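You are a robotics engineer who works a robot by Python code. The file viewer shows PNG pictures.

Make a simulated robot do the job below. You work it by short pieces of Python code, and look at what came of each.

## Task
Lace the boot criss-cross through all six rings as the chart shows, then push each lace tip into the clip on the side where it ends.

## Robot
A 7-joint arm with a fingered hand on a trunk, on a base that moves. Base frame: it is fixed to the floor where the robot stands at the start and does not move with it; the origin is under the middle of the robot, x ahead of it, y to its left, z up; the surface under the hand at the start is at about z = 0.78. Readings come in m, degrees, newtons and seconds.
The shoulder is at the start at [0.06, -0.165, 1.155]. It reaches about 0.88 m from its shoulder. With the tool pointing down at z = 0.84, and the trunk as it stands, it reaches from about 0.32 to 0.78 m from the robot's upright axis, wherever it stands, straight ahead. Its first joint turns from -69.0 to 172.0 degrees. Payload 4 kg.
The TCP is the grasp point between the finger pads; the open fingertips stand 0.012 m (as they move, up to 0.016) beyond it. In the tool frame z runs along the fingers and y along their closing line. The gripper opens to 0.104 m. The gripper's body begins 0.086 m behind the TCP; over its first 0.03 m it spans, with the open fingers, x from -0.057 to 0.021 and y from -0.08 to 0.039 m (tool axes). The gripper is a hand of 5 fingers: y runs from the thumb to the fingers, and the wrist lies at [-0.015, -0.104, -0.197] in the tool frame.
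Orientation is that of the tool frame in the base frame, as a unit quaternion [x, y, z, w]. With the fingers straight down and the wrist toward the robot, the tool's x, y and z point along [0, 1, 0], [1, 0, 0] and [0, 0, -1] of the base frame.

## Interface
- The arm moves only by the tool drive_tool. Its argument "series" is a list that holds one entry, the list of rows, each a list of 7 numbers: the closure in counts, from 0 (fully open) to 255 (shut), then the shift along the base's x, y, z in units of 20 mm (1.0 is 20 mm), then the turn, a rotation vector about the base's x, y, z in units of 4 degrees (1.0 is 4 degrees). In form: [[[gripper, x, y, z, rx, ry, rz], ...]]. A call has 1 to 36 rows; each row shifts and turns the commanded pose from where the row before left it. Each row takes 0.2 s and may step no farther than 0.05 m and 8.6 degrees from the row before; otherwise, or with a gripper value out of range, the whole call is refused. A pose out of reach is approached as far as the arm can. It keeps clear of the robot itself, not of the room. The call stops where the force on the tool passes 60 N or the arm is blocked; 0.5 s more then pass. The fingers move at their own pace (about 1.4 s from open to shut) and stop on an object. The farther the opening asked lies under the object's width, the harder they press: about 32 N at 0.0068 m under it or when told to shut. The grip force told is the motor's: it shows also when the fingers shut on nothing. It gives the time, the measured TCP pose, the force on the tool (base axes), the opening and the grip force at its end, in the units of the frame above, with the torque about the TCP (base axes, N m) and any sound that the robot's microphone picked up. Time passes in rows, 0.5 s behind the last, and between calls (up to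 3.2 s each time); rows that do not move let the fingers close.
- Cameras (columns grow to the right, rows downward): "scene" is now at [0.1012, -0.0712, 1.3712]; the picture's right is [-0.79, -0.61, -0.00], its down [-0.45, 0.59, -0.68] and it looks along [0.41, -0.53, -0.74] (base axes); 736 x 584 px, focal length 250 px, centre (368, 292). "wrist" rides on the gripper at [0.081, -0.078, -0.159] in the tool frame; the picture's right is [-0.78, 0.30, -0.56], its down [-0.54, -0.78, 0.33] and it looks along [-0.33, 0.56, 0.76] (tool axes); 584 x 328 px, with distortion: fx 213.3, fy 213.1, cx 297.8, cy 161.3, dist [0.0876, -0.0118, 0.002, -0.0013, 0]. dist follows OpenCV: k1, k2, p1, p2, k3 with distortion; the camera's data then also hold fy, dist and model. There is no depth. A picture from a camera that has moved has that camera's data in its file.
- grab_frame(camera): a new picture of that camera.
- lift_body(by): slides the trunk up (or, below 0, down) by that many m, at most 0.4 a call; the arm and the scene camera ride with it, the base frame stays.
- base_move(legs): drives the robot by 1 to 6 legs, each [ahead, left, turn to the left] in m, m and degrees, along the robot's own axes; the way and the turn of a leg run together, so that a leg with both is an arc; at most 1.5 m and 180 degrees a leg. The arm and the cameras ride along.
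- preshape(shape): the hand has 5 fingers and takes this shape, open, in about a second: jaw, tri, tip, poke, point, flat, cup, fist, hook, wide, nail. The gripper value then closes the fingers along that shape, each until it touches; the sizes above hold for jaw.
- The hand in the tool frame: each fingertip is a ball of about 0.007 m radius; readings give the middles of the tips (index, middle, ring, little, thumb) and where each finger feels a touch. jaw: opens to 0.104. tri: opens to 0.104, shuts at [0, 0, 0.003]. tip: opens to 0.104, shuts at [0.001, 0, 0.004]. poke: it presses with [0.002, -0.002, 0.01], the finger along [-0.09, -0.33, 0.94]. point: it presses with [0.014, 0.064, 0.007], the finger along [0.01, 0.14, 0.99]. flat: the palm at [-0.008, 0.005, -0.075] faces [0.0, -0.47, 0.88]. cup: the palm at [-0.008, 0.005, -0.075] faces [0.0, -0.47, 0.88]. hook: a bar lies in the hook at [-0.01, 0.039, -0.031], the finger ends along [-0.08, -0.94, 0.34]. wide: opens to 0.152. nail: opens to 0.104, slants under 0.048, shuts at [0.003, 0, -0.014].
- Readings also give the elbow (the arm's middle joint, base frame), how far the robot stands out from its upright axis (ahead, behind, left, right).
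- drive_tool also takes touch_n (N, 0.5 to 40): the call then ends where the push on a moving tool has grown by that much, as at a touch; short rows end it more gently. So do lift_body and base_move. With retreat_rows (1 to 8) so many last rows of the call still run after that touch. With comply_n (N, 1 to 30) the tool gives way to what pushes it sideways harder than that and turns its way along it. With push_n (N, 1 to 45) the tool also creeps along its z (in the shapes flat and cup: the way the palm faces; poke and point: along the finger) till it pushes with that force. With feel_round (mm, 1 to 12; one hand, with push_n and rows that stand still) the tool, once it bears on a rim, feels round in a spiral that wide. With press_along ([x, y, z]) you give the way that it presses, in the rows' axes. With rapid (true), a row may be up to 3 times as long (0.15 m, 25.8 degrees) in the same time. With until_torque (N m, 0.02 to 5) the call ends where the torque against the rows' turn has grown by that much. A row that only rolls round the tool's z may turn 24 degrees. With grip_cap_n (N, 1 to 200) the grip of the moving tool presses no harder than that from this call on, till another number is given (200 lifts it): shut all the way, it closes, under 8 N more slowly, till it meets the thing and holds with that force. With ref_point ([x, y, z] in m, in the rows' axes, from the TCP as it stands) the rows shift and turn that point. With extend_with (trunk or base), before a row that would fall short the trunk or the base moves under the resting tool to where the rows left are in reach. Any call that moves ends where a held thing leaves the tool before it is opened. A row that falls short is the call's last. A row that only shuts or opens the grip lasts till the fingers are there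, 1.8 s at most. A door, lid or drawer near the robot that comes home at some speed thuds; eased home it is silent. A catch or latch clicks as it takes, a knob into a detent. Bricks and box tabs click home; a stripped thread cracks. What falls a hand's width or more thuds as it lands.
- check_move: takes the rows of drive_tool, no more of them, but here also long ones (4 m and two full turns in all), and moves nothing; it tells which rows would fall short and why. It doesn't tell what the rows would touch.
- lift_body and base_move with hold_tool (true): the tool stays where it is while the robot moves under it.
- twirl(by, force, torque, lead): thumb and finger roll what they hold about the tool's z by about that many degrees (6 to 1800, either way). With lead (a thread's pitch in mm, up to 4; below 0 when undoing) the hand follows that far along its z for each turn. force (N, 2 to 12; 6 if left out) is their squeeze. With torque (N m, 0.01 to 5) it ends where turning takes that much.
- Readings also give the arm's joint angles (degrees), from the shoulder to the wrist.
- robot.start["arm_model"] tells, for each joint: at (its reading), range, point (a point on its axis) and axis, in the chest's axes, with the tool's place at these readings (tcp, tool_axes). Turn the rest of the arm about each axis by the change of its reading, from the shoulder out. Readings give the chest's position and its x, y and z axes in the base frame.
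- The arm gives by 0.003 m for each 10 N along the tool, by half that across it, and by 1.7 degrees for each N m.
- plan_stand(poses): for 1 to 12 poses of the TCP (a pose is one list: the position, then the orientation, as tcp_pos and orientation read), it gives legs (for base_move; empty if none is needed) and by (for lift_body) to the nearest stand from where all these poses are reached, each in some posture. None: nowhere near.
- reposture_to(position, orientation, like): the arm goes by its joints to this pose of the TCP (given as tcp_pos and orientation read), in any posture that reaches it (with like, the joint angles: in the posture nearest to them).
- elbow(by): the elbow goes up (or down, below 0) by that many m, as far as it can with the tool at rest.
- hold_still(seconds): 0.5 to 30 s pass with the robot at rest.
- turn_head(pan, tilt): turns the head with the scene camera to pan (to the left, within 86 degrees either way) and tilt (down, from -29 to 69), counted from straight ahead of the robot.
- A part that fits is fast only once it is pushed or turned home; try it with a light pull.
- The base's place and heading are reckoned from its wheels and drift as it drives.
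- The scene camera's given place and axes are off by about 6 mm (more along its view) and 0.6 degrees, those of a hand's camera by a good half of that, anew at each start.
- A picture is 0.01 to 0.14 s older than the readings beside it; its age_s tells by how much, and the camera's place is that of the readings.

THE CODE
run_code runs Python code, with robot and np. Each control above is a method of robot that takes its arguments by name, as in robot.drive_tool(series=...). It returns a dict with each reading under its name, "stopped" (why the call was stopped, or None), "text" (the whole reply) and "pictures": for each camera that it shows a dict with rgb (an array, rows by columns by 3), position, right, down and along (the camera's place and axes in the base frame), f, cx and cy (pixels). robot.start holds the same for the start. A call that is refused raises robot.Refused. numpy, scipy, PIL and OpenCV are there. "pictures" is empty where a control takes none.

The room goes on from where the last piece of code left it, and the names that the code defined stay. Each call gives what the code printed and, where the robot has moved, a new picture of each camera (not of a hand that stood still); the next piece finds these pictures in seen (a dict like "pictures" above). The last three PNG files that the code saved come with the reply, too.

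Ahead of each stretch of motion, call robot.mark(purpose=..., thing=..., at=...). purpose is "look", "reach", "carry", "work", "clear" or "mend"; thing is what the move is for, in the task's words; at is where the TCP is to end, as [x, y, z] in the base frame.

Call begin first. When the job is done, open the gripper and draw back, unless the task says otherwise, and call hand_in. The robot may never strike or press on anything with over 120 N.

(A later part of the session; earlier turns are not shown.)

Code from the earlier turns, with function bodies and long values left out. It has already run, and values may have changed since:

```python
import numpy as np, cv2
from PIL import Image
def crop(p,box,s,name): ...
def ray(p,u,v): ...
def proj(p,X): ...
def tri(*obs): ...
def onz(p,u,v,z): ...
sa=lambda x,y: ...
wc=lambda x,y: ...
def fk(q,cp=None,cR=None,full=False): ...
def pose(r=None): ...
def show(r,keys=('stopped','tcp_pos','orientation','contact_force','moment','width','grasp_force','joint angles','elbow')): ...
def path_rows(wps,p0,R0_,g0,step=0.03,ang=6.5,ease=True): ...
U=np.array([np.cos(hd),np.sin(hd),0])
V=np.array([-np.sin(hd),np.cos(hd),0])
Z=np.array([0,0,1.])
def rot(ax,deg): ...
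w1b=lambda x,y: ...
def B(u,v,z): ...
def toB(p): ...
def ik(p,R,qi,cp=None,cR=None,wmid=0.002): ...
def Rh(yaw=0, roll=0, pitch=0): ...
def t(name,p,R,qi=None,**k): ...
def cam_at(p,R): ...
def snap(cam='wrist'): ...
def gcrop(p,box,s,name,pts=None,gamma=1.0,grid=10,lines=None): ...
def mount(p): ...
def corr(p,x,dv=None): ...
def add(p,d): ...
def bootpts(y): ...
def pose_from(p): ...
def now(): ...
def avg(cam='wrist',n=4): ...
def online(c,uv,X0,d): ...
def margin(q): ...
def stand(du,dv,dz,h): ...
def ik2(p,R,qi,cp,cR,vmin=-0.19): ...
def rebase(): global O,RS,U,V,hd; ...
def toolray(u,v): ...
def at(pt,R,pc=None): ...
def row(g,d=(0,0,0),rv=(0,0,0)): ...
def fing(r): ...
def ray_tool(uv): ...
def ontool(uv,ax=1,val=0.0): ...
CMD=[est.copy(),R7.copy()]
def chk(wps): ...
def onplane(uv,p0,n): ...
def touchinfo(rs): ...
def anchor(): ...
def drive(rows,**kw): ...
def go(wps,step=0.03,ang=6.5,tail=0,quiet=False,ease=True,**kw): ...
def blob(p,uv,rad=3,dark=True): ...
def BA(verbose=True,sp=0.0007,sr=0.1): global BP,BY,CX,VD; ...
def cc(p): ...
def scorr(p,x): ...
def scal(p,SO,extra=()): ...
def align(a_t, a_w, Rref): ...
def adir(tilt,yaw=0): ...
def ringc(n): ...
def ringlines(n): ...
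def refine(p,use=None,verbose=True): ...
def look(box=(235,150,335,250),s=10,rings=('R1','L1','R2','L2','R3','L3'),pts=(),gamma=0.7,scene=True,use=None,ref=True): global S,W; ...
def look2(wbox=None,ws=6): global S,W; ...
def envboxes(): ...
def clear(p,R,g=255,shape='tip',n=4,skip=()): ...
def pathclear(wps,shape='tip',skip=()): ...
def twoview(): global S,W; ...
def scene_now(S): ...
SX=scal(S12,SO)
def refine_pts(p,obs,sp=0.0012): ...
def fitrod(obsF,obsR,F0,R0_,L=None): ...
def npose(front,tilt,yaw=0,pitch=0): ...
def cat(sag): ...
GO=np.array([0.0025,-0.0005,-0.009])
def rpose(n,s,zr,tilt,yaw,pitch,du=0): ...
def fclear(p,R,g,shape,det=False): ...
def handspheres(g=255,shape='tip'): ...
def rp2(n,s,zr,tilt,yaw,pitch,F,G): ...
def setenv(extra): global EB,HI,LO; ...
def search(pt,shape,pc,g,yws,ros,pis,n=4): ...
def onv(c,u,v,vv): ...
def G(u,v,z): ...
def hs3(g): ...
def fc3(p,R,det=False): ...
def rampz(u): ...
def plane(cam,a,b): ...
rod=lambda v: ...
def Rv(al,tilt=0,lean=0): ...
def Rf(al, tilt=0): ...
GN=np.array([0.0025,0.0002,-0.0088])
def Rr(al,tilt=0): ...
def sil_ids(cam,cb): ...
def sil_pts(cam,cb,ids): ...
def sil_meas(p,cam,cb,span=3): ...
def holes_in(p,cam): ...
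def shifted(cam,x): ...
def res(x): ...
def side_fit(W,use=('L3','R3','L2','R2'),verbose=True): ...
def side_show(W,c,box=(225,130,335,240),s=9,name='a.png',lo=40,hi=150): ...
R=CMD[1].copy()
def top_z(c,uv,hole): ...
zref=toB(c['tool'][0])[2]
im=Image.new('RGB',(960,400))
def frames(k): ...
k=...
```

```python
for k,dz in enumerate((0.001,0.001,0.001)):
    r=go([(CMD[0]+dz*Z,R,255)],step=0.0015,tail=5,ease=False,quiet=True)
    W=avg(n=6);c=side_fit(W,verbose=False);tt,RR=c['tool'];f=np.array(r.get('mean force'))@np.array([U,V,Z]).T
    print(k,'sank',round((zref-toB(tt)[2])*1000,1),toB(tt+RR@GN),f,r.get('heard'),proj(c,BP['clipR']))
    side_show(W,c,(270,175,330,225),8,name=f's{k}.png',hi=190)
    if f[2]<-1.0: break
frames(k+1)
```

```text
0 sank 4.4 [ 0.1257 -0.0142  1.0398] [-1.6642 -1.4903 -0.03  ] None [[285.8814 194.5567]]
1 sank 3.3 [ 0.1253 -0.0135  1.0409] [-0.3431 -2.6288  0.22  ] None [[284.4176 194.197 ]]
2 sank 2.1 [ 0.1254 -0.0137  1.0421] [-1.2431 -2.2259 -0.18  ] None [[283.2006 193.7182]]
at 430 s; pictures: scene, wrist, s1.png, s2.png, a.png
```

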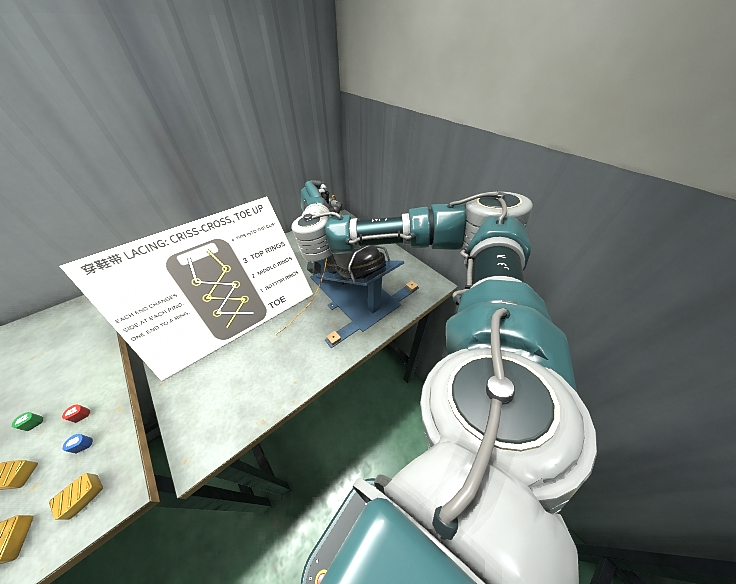

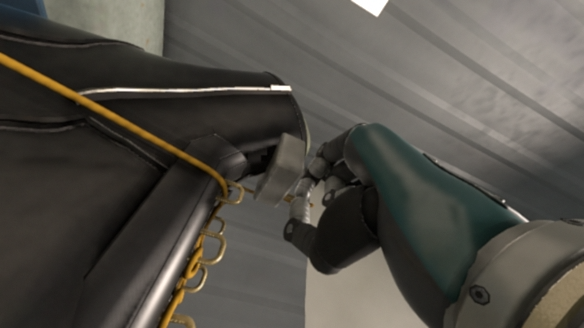

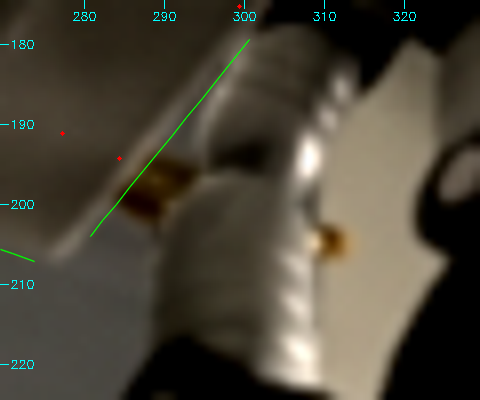

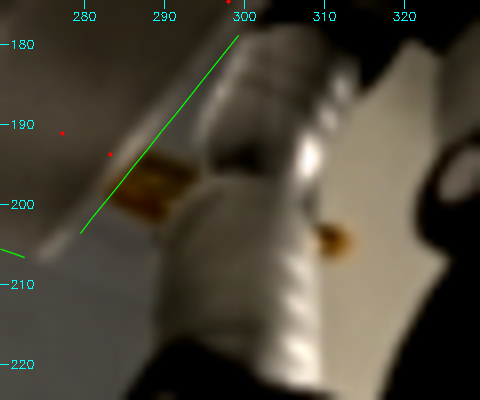

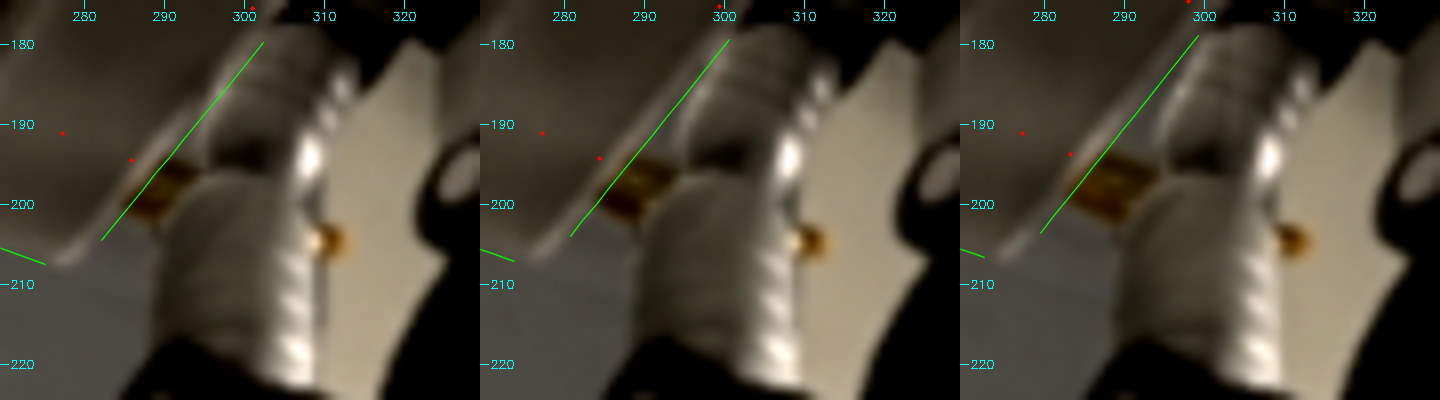

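```python
robot.mark(purpose='mend',thing='seat the right lace tip in the clip afresh',at=list(map(float,CMD[0]-0.008*Z)))
r=go([(CMD[0]-0.0003*U-0.0007*V+0.002*Z,R,255),(CMD[0]-0.0003*U-0.0007*V+0.012*Z,R,255)],step=0.002,tail=3,touch_n=6,ease=False,grip_cap_n=12)
W=avg(n=10);c=side_fit(W);tt,RR=c['tool'];print(toB(tt+RR@GN),toB(refine(W)['tool'][0]+RR@GN),r.get('touch'))
side_show(W,c,(245,160,335,230),11,hi=170)
```

```text
{'stopped': None, 'tcp_pos': [0.5506, -0.5198, 1.0543], 'orientation': [0.551, 0.53, -0.411, 0.496], 'contact_force': [0.1, 0.2, -1.0], 'moment': [0.01, 0.01, 0.02], 'width': 0.0001, 'grasp_force': 12.0, 'joint angles': [73.7, 76.5, -82.7, 110.4, -3.7, -82.7, 17.1], 'elbow': [0.1578, -0.491, 1.1329]}
{'mean force': [-0.13, -0.11, 0.04], 'touch': [[0.002, 0.0006, -0.0088], None, None, None, [0.0032, -0.0022, -0.0087]], "joints allow a turn about the tool's z of": [190.0, -170.0], 'heard': 'pop'}
reading-cmd mm [ 0.1 -1.1 -1.3] at [ 0.1274 -0.0247  1.0556]
side fit [-1.37  0.91 -0.25  0.12 -0.51  0.5 ] -49.2 -70.0
view shift uvz mm [-0.9 -0.3 -0.7] holes 0
[ 0.125  -0.014   1.0539] [ 0.1255 -0.0152  1.0534] [[0.002, 0.0006, -0.0088], None, None, None, [0.0032, -0.0022, -0.0087]]
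at 432 s; pictures: scene, wrist, a.png
```

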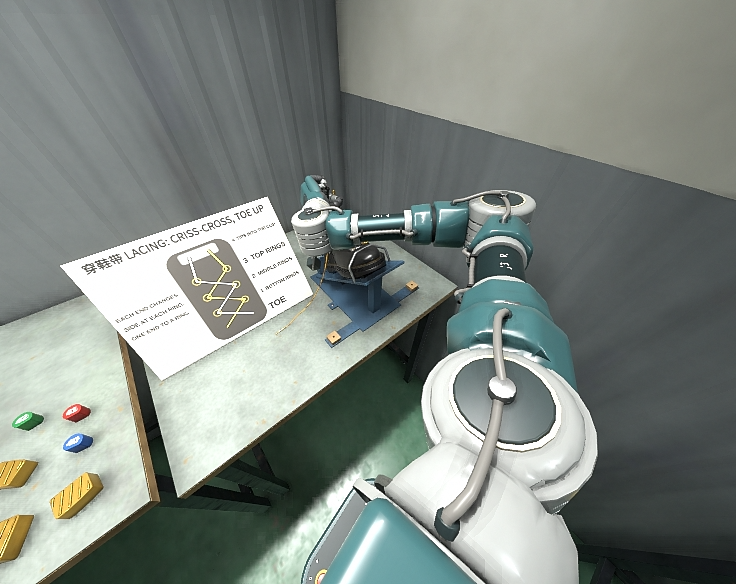

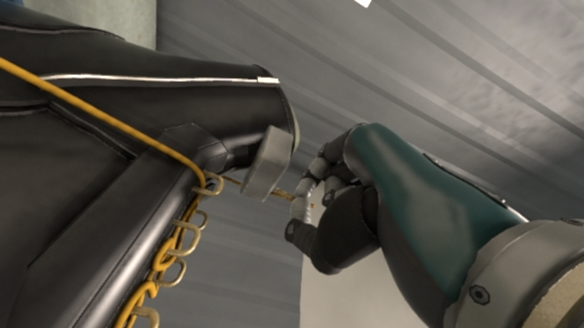

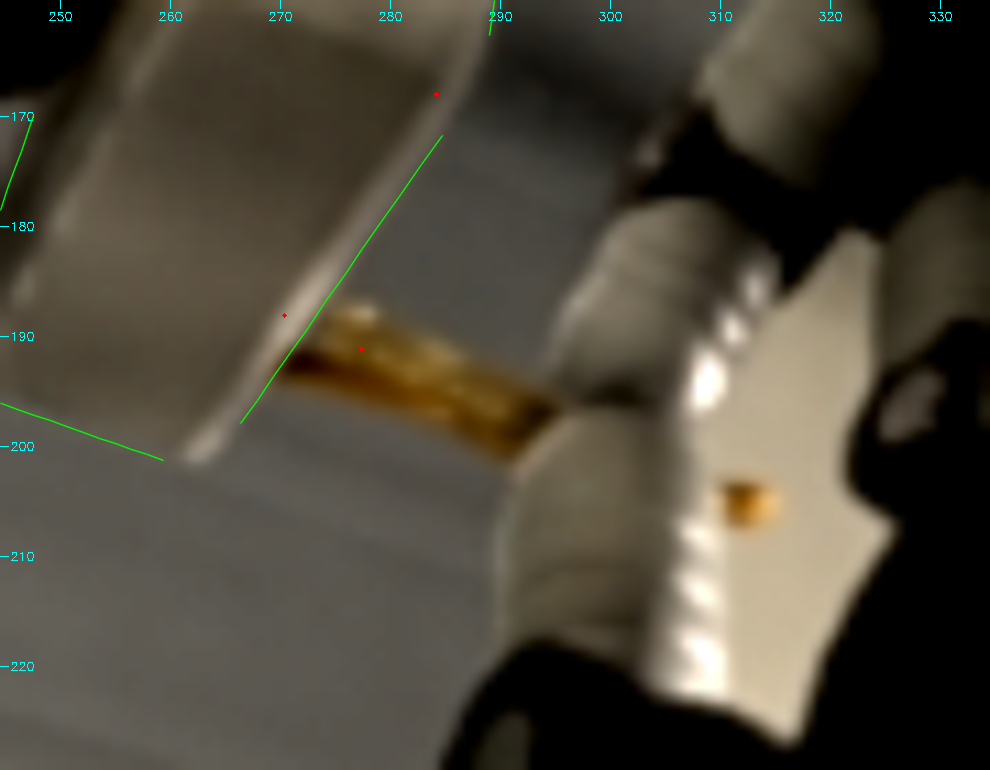

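```python
robot.mark(purpose='work',thing='push the right lace tip into the clip',at=list(map(float,CMD[0]-0.019*Z)))
r=go([(CMD[0]+0.0003*V-0.009*Z,R,255)],step=0.002,tail=1,touch_n=6,ease=False,grip_cap_n=15)
W=avg(n=6);c=side_fit(W,verbose=False);tt,RR=c['tool'];print(toB(tt+RR@GN))
side_show(W,c,(270,175,330,225),8,name='s0.png',hi=190)
if not r['stopped']:
    r=go([(CMD[0]-0.0165*Z,R,255)],step=0.0015,tail=3,touch_n=8,ease=False)
    W=avg(n=6);c=side_fit(W,verbose=False);tt,RR=c['tool'];print(toB(tt+RR@GN),proj(c,BP['clipR']))
    side_show(W,c,(270,175,330,225),8,name='s1.png',hi=190)
frames(2)
```

```text
{'stopped': None, 'tcp_pos': [0.5508, -0.5199, 1.048], 'orientation': [0.551, 0.53, -0.411, 0.496], 'contact_force': [2.2, -0.7, 1.8], 'moment': [-0.01, -0.05, -0.06], 'width': 0.0001, 'grasp_force': 14.8, 'joint angles': [72.8, 76.2, -83.0, 110.1, -4.5, -82.7, 18.3], 'elbow': [0.1563, -0.4905, 1.1313]}
{'touch': [[0.006, 0.0003, -0.009], None, None, None, [0.0038, -0.0032, -0.0088]], "joints allow a turn about the tool's z of": [190.0, -170.0]}
reading-cmd mm [ 0.2 -1.5  1.4] at [ 0.1274 -0.0244  1.0466]
[ 0.125  -0.0138  1.0463]
{'stopped': "stopped in row 11: the force on the tool changed by as much as was asked; the commanded pose now lies on the row's line, as far along as the tool got", 'tcp_pos': [0.5512, -0.5189, 1.0371], 'orientation': [0.551, 0.531, -0.411, 0.496], 'contact_force': [-0.5, -0.5, 1.2], 'moment': [0.0, -0.03, 0.02], 'width': 0.0001, 'grasp_force': 15.5, 'joint angles': [71.5, 75.8, -83.2, 109.5, -5.4, -82.6, 19.5], 'elbow': [0.1563, -0.4918, 1.1259]}
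{'touch': [[0.005, 0.0011, -0.009], None, None, None, [0.005, -0.0026, -0.0089]], "joints allow a turn about the tool's z of": [190.0, -170.0], 'heard': 'snap', 'stopped in row 11': "the force on the tool changed by as much as was asked; the commanded pose now lies on the row's line, as far along as the tool got"}
reading-cmd mm [-0.8 -0.7 -0.5] at [ 0.1287 -0.0239  1.0376]
[ 0.1257 -0.0139  1.0357] [[290.1506 196.4432]]
at 436 s; pictures: scene, wrist, s0.png, s1.png, a.png
```

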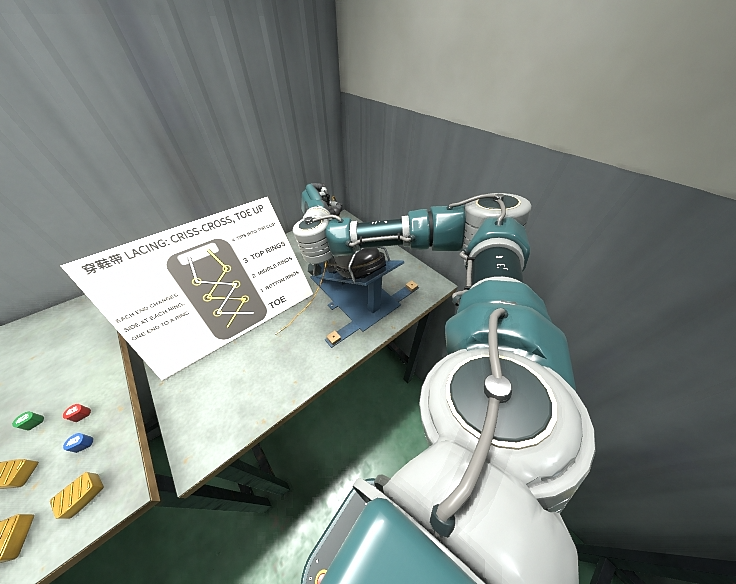

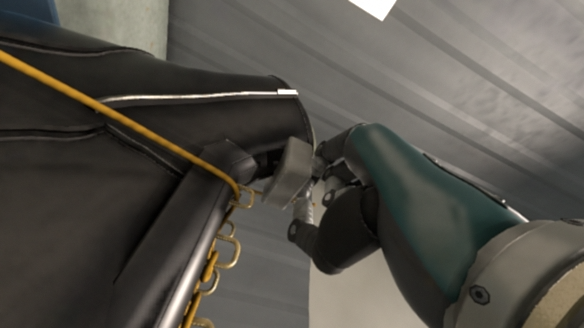

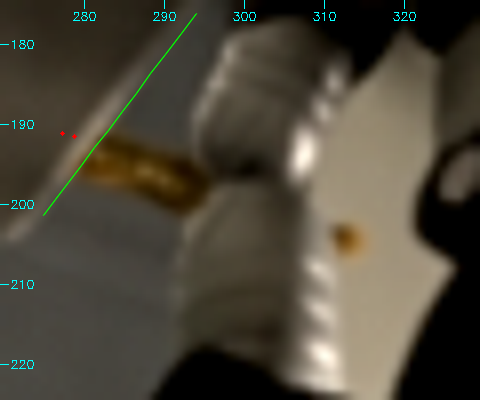

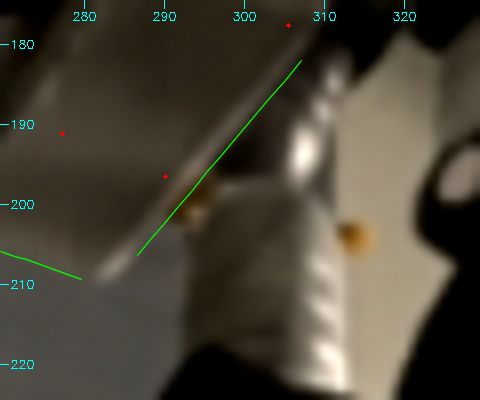

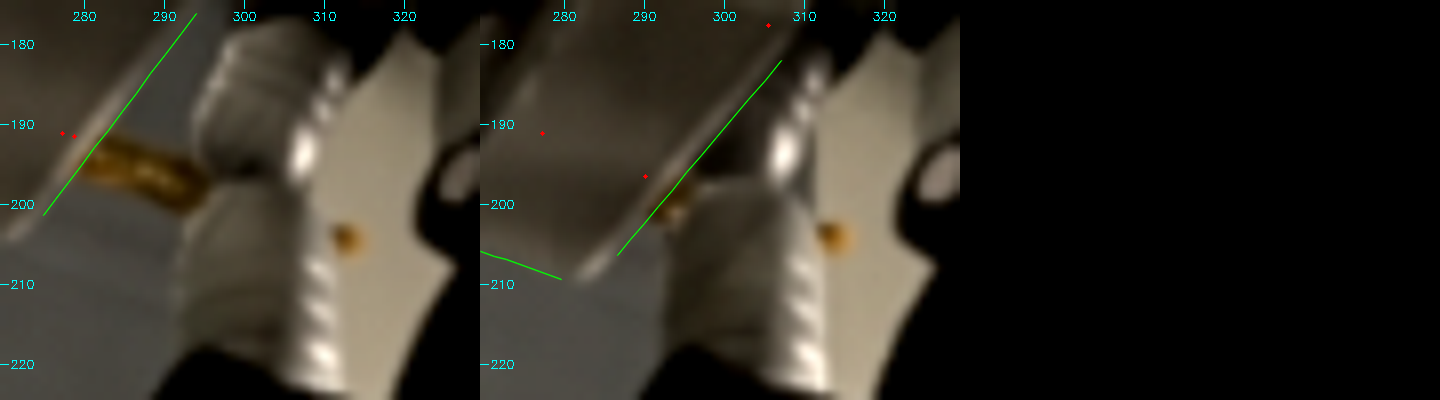

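```python
R=CMD[1].copy();hz=R[:,2].copy();hz[2]=0;hz/=np.linalg.norm(hz)
robot.mark(purpose='clear',thing='right lace tip in the clip',at=list(map(float,CMD[0]-0.03*hz+0.012*Z)))
r=drive([[232,0,0,0,0,0,0]]);print(r.get('heard'),r.get('touch'),r['contact_force'])
w=[(CMD[0]-0.008*hz+0.001*Z,R,232),(CMD[0]-0.022*hz+0.012*Z,R,232)]
print(pathclear(w,'nail'))
r=go(w,step=0.005,tail=1)
W=avg(n=10);c=side_fit(W);tt,RR=c['tool'];print(proj(c,BP['clipR']))
side_show(W,c,(225,140,325,240),10,hi=190)
```

```text
None None [-0.3, 0.4, 0.0]
[(5.3, 'idxPIP', 'shaft2', 0, 2), (13.7, 'idxPIP', 'shaft2', 1, 2)]
{'stopped': None, 'tcp_pos': [0.5493, -0.4974, 1.0488], 'orientation': [0.551, 0.53, -0.412, 0.495], 'contact_force': [-0.4, -0.3, -0.5], 'moment': [-0.03, -0.02, 0.02], 'width': 0.0112, 'grasp_force': 0.1, 'joint angles': [72.3, 74.6, -82.1, 112.3, -4.5, -86.5, 17.4], 'elbow': [0.1622, -0.4878, 1.1289]}
{"joints allow a turn about the tool's z of": [190.0, -170.0]}
reading-cmd mm [-1.  -1.1 -0.8] at [ 0.1222 -0.0028  1.0496]
side fit [-0.2   0.02  0.17 -0.07 -0.35  0.09] -47.4 -99.5
[[269.8548 196.6307]]
at 440 s; pictures: scene, wrist, a.png
```

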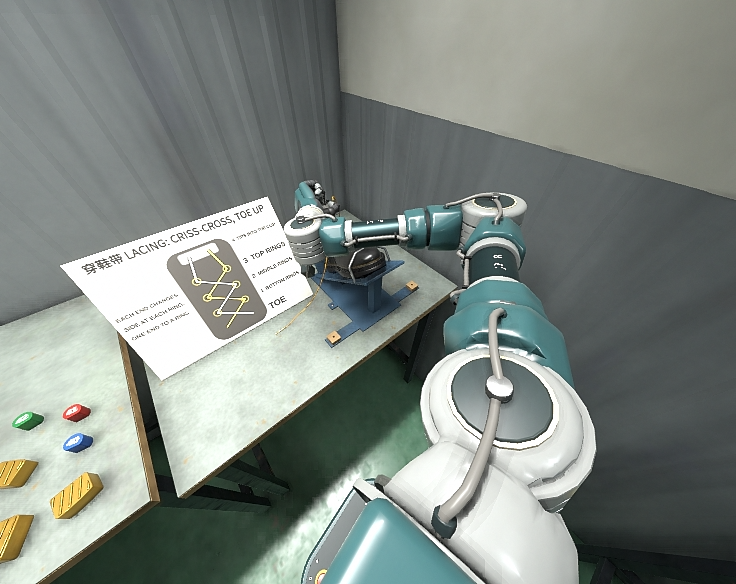

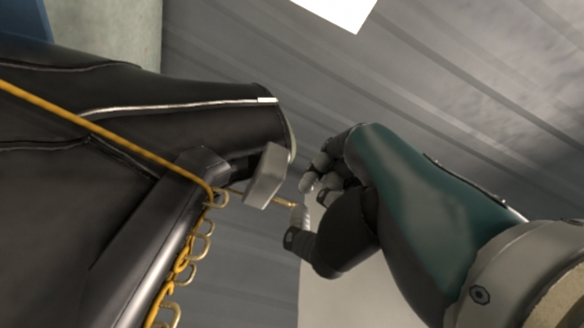

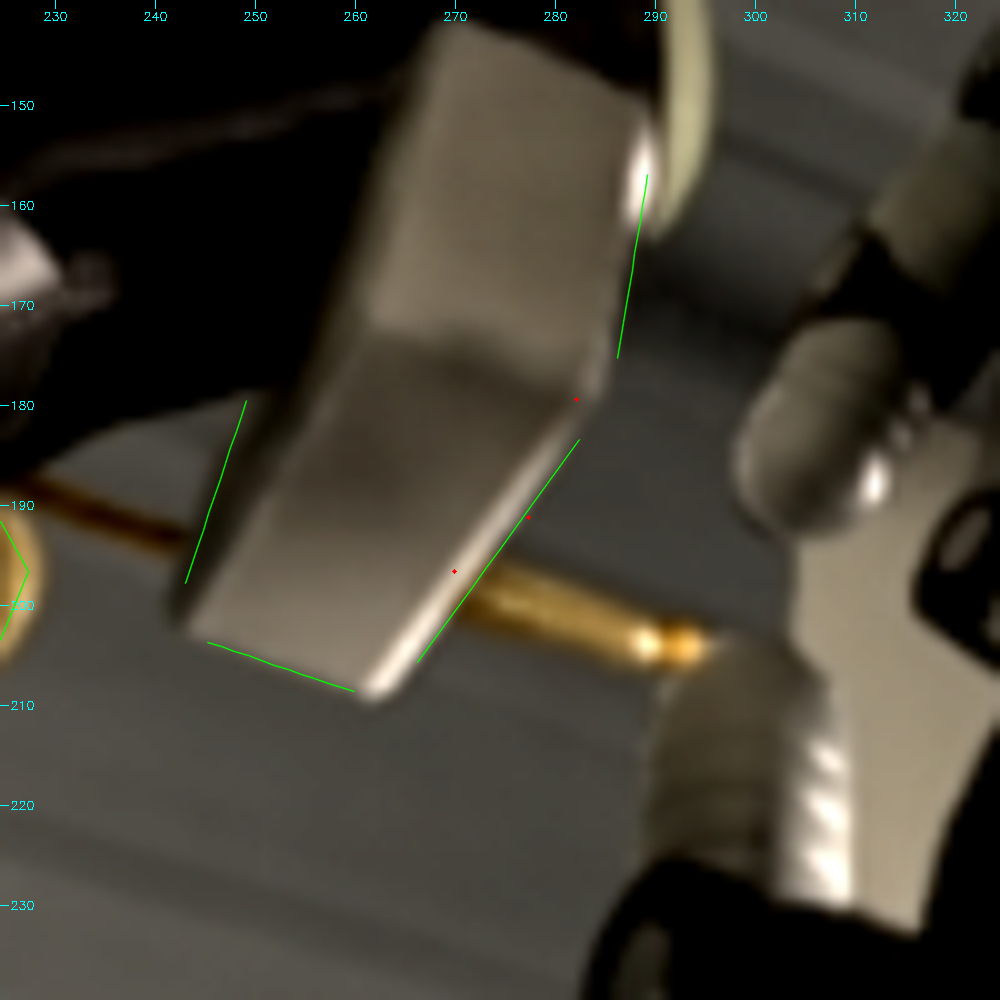

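```python
print('top z',top_z(c,(295,204.4),'clipR'))
S=avg('scene',10);cs=scorr(S,SX)
gcrop(S,(260,300,320,350),16,'c.png',gamma=0.9,grid=5,pts=proj(cs,np.array([B(0.046,0.26,0.782),B(0.047,0.23,0.782)])))
w=[(at(B(0.095,0.055,1.068),Rf(-76,28),GO),Rf(-76,28),230),(at(B(0.055,0.16,1.0),Rh(8,-28,0),GO),Rh(8,-28,0),227),(at(B(0.04,0.225,0.87),Rh(0,-3,0),GO),Rh(0,-3,0),227),(at(B(0.042,0.232,0.815),Rh(0,0,0),GO),Rh(0,0,0),227)]
print(chk(w),pathclear(w,'nail'))
```

```text
top z 1.0516615030380203
every row is in reach
 [(20.1, 'idxPIP', 'card', 27, 28), (21.1, 'nail', 'clip', 0, 28), (24.8, 'idxPIP', 'card', 26, 28)]
at 440 s; pictures: scene, wrist, c.png
```

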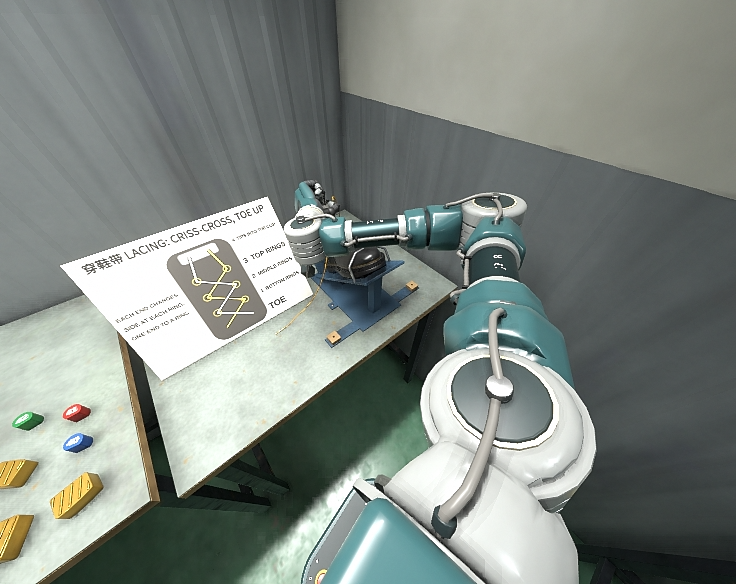

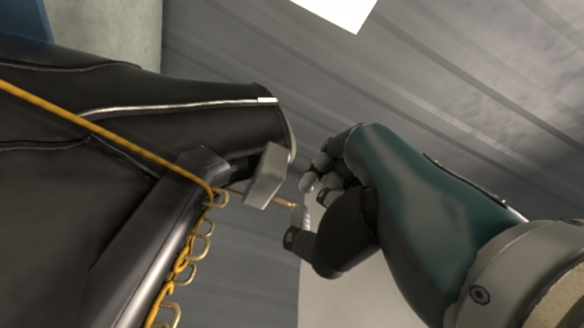

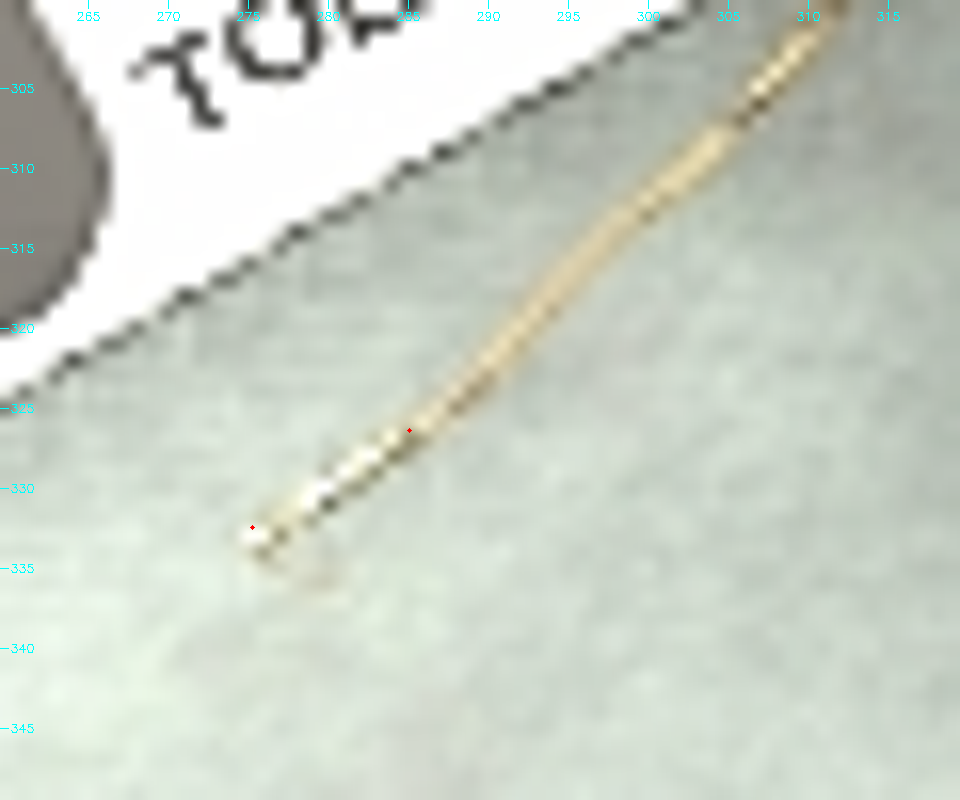

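```python
robot.mark(purpose='reach',thing='left lace tip on the table',at=list(map(float,at(B(0.046,0.235,0.782),Rh(0,0,0),GO))))
w[-1]=(at(B(0.042,0.235,0.808),Rh(2,0,0),GO),Rh(2,0,0),227)
r=go(w,step=0.028,ang=5.5,tail=1,grip_cap_n=200)
W=avg(n=6);c=cc(W);tt,RR=c['tool'];print(toB(tt+RR@GO),r.get('heard'))
gcrop(W,(230,160,340,260),9,'a.png',gamma=0.9,grid=5)
S=avg('scene',8);gcrop(S,(300,180,400,290),9,'c.png',gamma=0.7)
```

```text
{'stopped': None, 'tcp_pos': [0.5224, -0.2478, 0.7985], 'orientation': [0.77, 0.637, -0.003, -0.002], 'contact_force': [0.1, -0.1, -0.4], 'moment': [-0.04, 0.02, 0.01], 'width': 0.0112, 'grasp_force': 0.1, 'joint angles': [49.8, 63.6, -70.6, 113.0, 32.8, -64.8, 69.5], 'elbow': [0.1939, -0.4593, 1.0557]}
{"joints allow a turn about the tool's z of": [120.0, -210.0]}
reading-cmd mm [-1.7  1.4 -0.5] at [0.0426 0.2325 0.799 ]
[0.0393 0.2383 0.8072] None
at 444 s; pictures: scene, wrist, a.png, c.png
```

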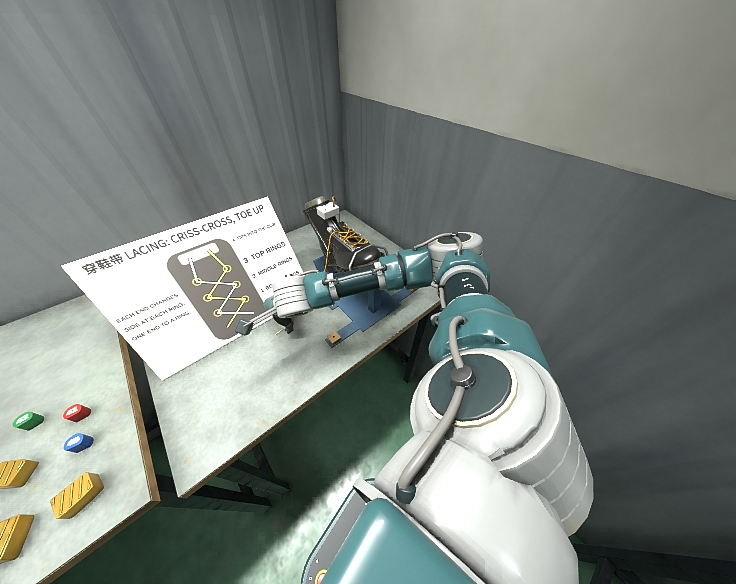

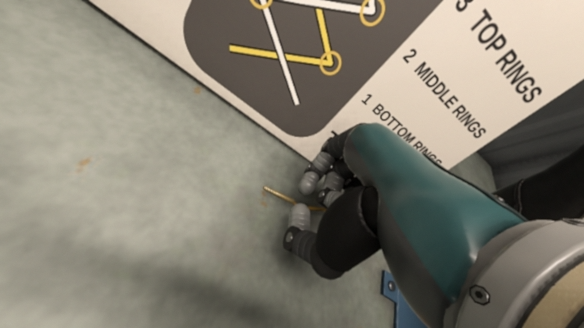

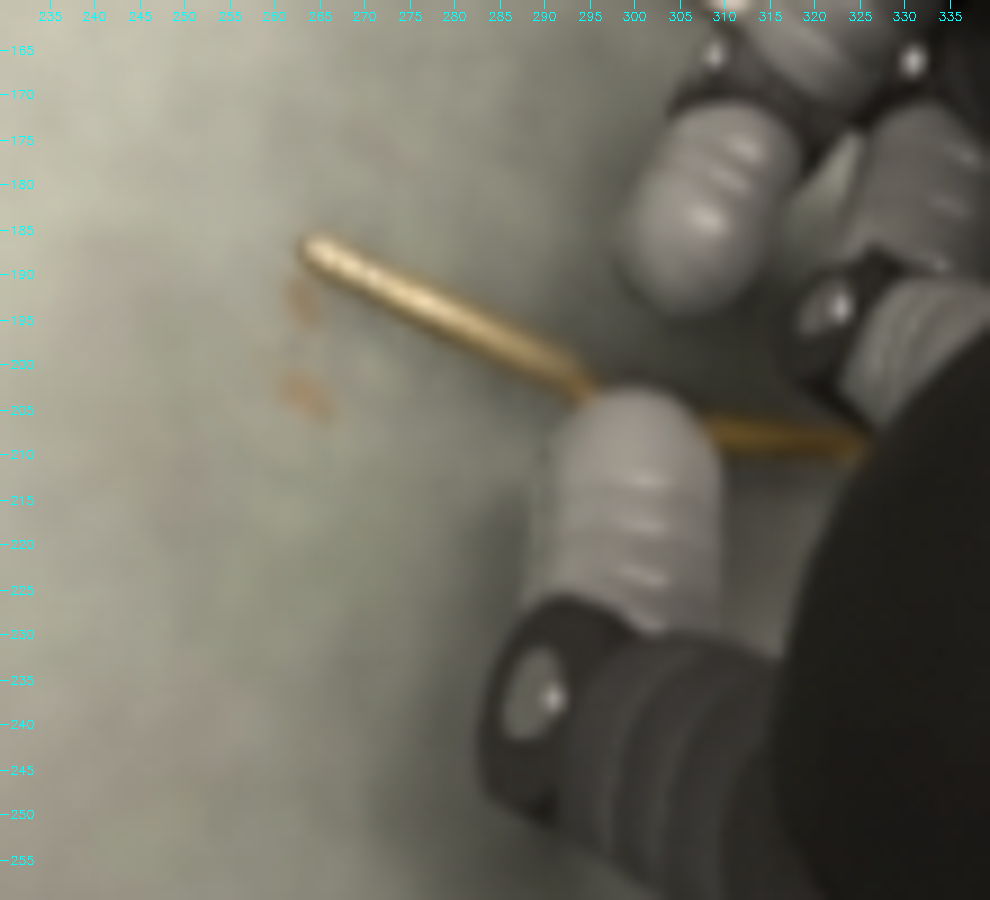

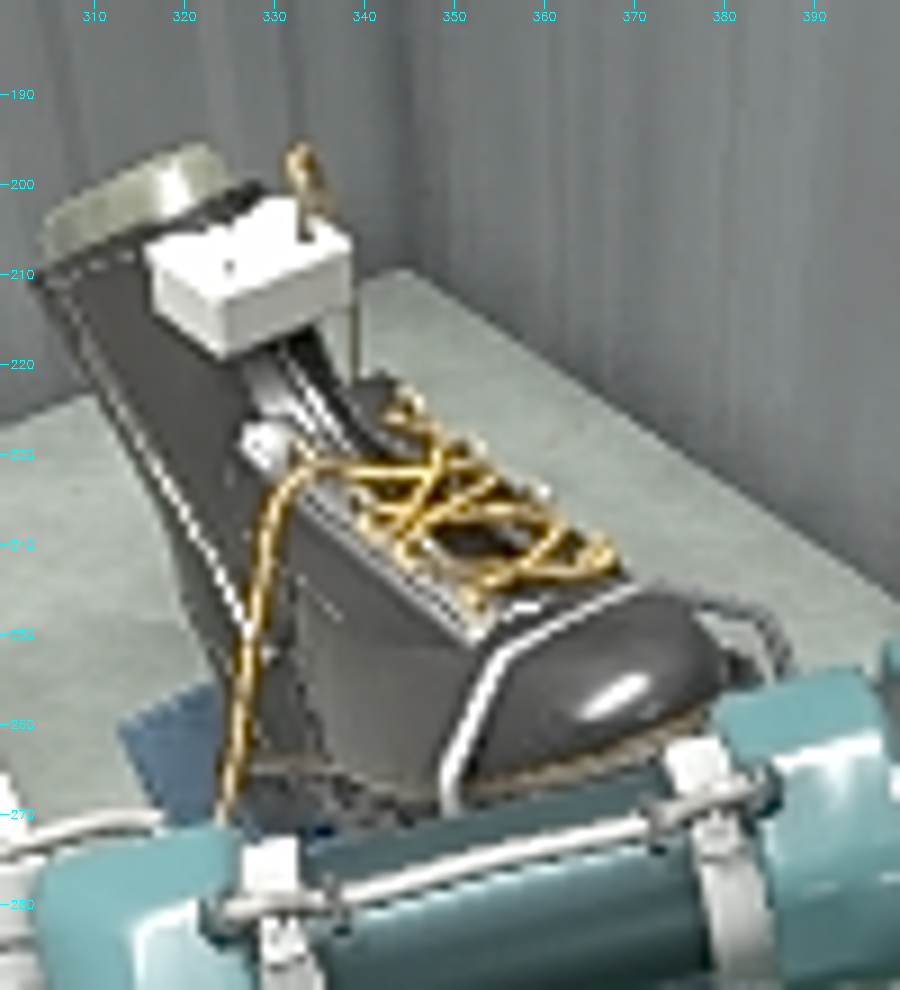

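```python
fr=onz(c,263.2,186.5,0.782);re=onz(c,292,200.5,0.782);d=(fr-re)/np.linalg.norm(fr-re)
yaw=np.degrees(np.arctan2(-d@U,d@V));print(toB(fr),toB(re),np.linalg.norm(fr-re),yaw)
gp=fr-0.026*d;off=tt-CMD[0];R=Rh(yaw,0,0);print(toB(gp),fclear(at(gp,R,GO),R,227,'nail',True))
r=go([(at(gp+0.009*Z,R,GO)-off,R,227)],step=0.007,tail=1)
W=avg(n=6);c=cc(W);tt,RR=c['tool'];print(toB(tt+RR@GO))
gcrop(W,(250,165,330,235),12,'a.png',gamma=0.9,grid=5,pts=proj(c,np.array([fr,gp,re,tt+RR@GO-(toB(tt+RR@GO)[2]-0.782)*Z])))
```

```text
[0.0438 0.265  0.782 ] [0.0477 0.2328 0.782 ] 0.03242756541665533 6.842532188397363
[0.0469 0.2391 0.782 ] [(-1.8, 'idx', 'table'), (-1.5, 'thumb', 'table'), (-1.0, 'nail', 'table'), (-1.0, 'nail', 'table')]
{'stopped': None, 'tcp_pos': [0.5303, -0.2502, 0.7825], 'orientation': [0.743, 0.669, 0.0, -0.001], 'contact_force': [0.2, 0.5, 0.1], 'moment': [0.0, -0.03, 0.02], 'width': 0.0112, 'grasp_force': 0.2, 'joint angles': [48.9, 63.3, -71.4, 109.5, 33.2, -58.4, 64.4], 'elbow': [0.1899, -0.4579, 1.0556]}
{"joints allow a turn about the tool's z of": [130.0, -200.0]}
reading-cmd mm [-1.7 -0.2 -0.3] at [0.0505 0.2335 0.7828]
[0.0483 0.2377 0.7912]
at 446 s; pictures: scene, wrist, a.png
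```

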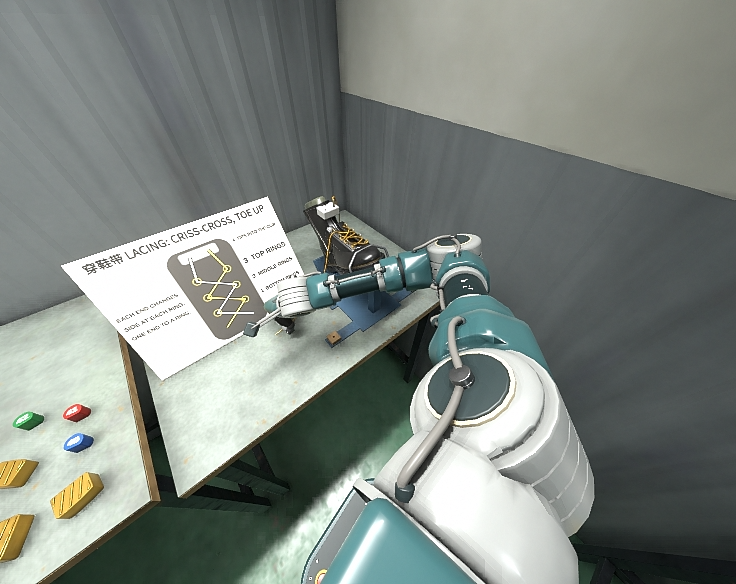

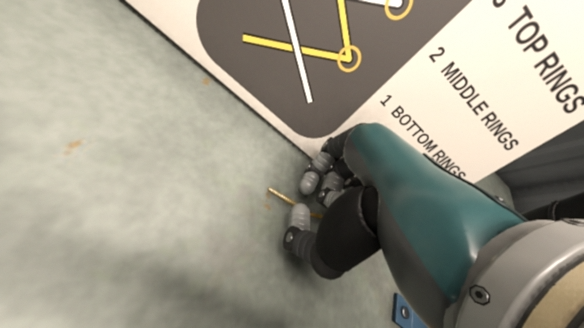

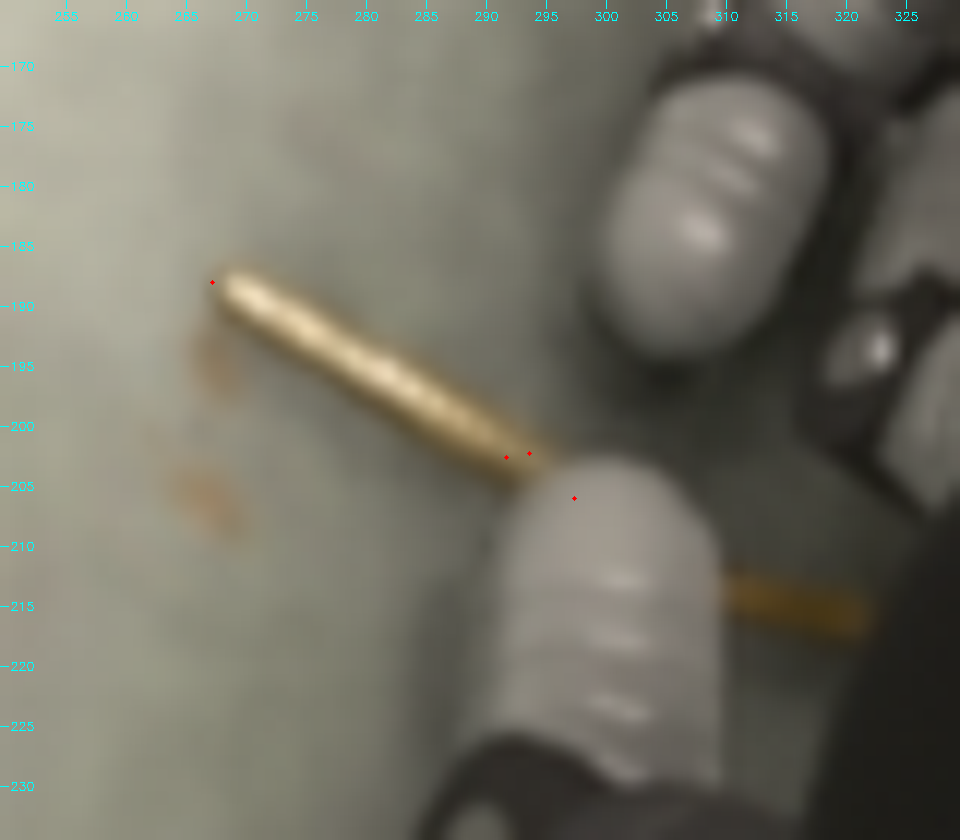

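```python
fr=onz(c,268,188,0.782);re=onz(c,293,202.7,0.782);d=(fr-re)/np.linalg.norm(fr-re);gp=fr-0.026*d
dd=gp-(tt+RR@GO);print(dd@np.array([U,V,Z]).T)
R=CMD[1].copy()
r=go([(CMD[0]+dd*[1,1,0.5],R,227),(CMD[0]+dd-0.004*Z,R,227)],step=0.003,touch_n=2.5)
r=drive([[255,0,0,0,0,0,0]]*3,push_n=3,grip_cap_n=5)
print(r['fingertips'][0],r['fingertips'][4],r.get('touch'))
robot.mark(purpose='carry',thing='left lace tip to the clip',at=list(map(float,at(BP['clipL']+0.03*Z,Rf(-74,0),GO))))
R=CMD[1].copy()
r=go([(CMD[0]+0.012*Z,R,255),(CMD[0]+0.035*Z-0.008*V,R,255)],step=0.008,tail=1)
print(r['fingertips'][0],r['fingertips'][4],r.get('touch'))
W=avg(n=8);c=cc(W);tt,RR=c['tool']
gcrop(W,(255,170,325,225),14,'a.png',gamma=0.9,grid=5)
```

```text
[-0.0008  0.0009 -0.0092]
{'stopped': "stopped in row 6: the force on the tool changed by as much as was asked; the commanded pose now lies on the row's line, as far along as the tool got", 'tcp_pos': [0.5301, -0.2506, 0.7746], 'orientation': [0.743, 0.669, 0.0, -0.001], 'contact_force': [-0.6, 0.1, 0.5], 'moment': [0.03, 0.01, 0.01], 'width': 0.0119, 'grasp_force': 0.1, 'joint angles': [49.4, 63.1, -73.5, 108.8, 32.1, -57.1, 65.8], 'elbow': [0.1935, -0.4583, 1.0523]}
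{"joints allow a turn about the tool's z of": [130.0, -200.0], 'stopped in row 6': "the force on the tool changed by as much as was asked; the commanded pose now lies on the row's line, as far along as the tool got"}
reading-cmd mm [ 0.  -1.5  0.6] at [0.0484 0.234  0.774 ]
[0.0045, 0.0058, -0.0143] [0.0034, -0.0083, -0.0151] [[0.0032, 0.0036, -0.0079], None, None, None, [0.0009, -0.0035, -0.009]]
{'stopped': None, 'tcp_pos': [0.5286, -0.2564, 0.8075], 'orientation': [0.744, 0.668, 0.0, -0.001], 'contact_force': [0.2, 0.7, 0.4], 'moment': [-0.03, 0.0, 0.01], 'width': 0.0003, 'grasp_force': 4.9, 'joint angles': [51.8, 65.8, -71.5, 111.8, 36.6, -59.6, 63.1], 'elbow': [0.1885, -0.4678, 1.0673]}
{'touch': [[0.0023, 0.0017, -0.0089], None, None, None, [0.0029, -0.0041, -0.0089]], "joints allow a turn about the tool's z of": [120.0, -200.0]}
reading-cmd mm [ 0.4  1.  -0.4] at [0.0484 0.2254 0.8079]
[0.0045, 0.0058, -0.0143] [0.0034, -0.0083, -0.0151] [[0.0023, 0.0017, -0.0089], None, None, None, [0.0029, -0.0041, -0.0089]]
at 450 s; pictures: scene, wrist, a.png
```

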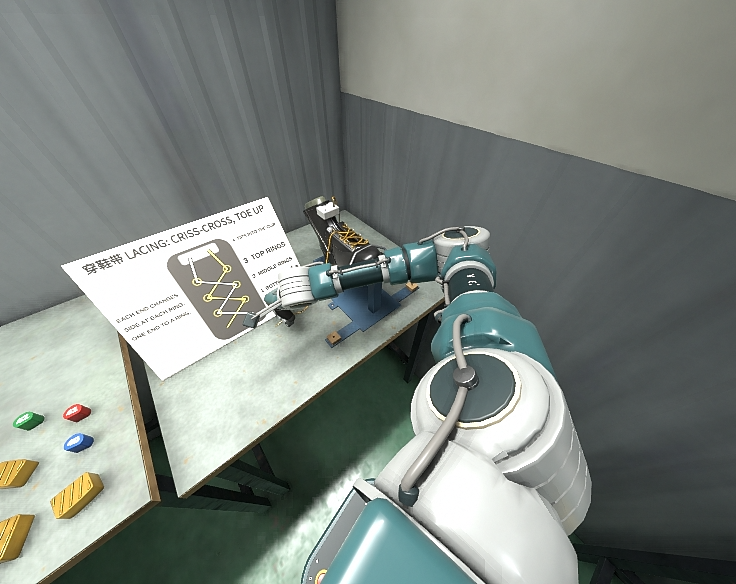

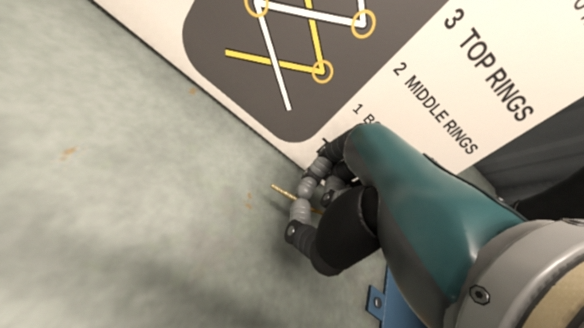

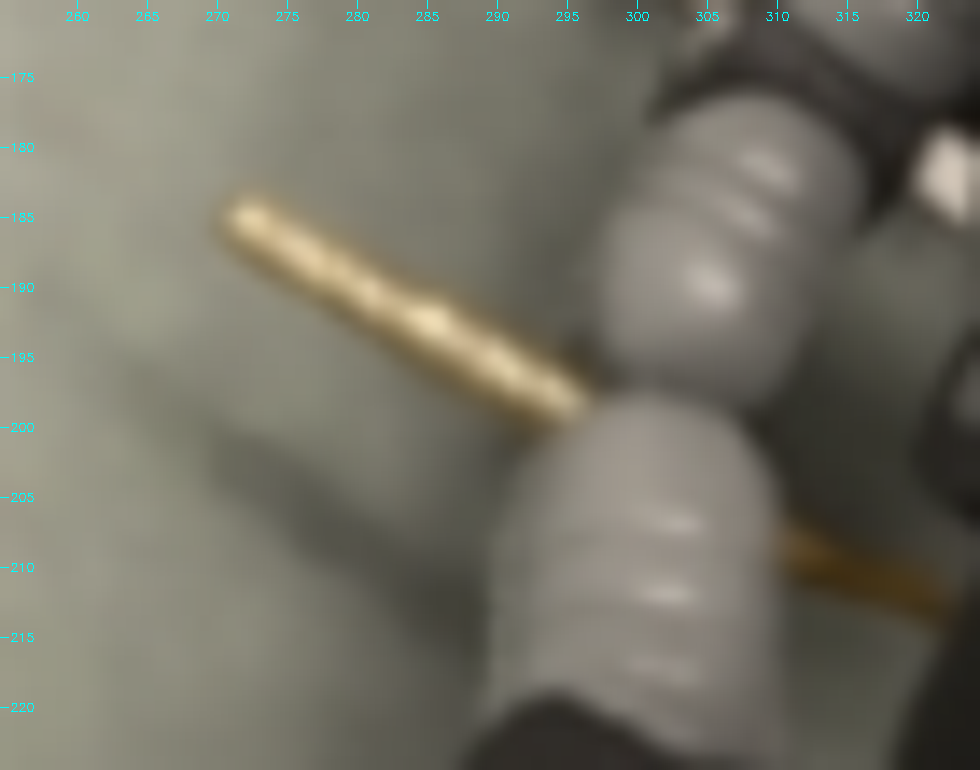

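```python
GN=ontool((300,201.5),2,-0.0089);FN=ontool((270.3,184),2,-0.009);print(GN,FN,np.linalg.norm(FN-GN));FY=FN[1]
WP=[((0.045,0.175,0.93),Rh(10,-15,0)),((0.055,0.11,1.05),Rf(-76,52)),((0.085,0.055,1.082),Rf(-75,38)),((0.118,0.012,1.08),Rf(-74,28))]
w=[(at(B(*q),R_,GN),R_,255) for q,R_ in WP]
print(chk(w),pathclear(w,'nail'),[toB(p+R_@FN) for p,R_,g in w])
r=go(w,step=0.024,ang=5,tail=1)
print(r['fingertips'][0],r['fingertips'][4],r.get('touch'),r.get('heard'))
W=avg(n=10);c=refine(W);hs=holes_in(W,c);print(hs,[proj(c,BP[k]) for k,b in hs]);tt,RR=c['tool']
gcrop(W,(200,120,340,250),7,'a.png',gamma=0.7,grid=10,pts=proj(c,np.array([BP['clipL'],BP['clipR'],tt+RR@FN])))
gcrop(W,(0,20,340,328),3,'b.png',gamma=0.7,grid=20)
```

```text
[ 0.0015 -0.0012 -0.0089] [ 0.0321 -0.0017 -0.009 ] 0.030609326694165453
every row is in reach
 [(23.0, 'idxPIP', 'card', 0, 27), (31.4, 'idxPIP', 'card', 1, 27), (36.0, 'idxPIP', 'card', 2, 27)] [array([0.0394, 0.2041, 0.9222]), array([0.0487, 0.1334, 1.0312]), array([0.0797, 0.0732, 1.0579]), array([0.1136, 0.0258, 1.053 ])]
{'stopped': None, 'tcp_pos': [0.5521, -0.4894, 1.0758], 'orientation': [0.588, 0.625, -0.355, 0.371], 'contact_force': [0.4, 0.4, 0.4], 'moment': [-0.01, -0.01, 0.0], 'width': 0.0003, 'grasp_force': 5.2, 'joint angles': [75.8, 74.8, -68.8, 110.2, 22.5, -85.0, 6.5], 'elbow': [0.1651, -0.4888, 1.1409]}
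{'touch': [[0.0, 0.0008, -0.0086], None, None, None, [0.0016, -0.0029, -0.0089]], "joints allow a turn about the tool's z of": [210.0, -160.0]}
reading-cmd mm [ 0.9 -0.  -1.4] at [0.1215 0.0041 1.0772]
[0.0045, 0.0058, -0.0143] [0.002, -0.0089, -0.0149] [[0.0, 0.0008, -0.0086], None, None, None, [0.0016, -0.0029, -0.0089]] None
view shift uvz mm [-0.1  0.1 -1.3] holes 0
[('clipL', array([245.9729, 177.5634]))] [array([[246.9713, 177.0135]])]
at 454 s; pictures: scene, wrist, a.png, b.png
```

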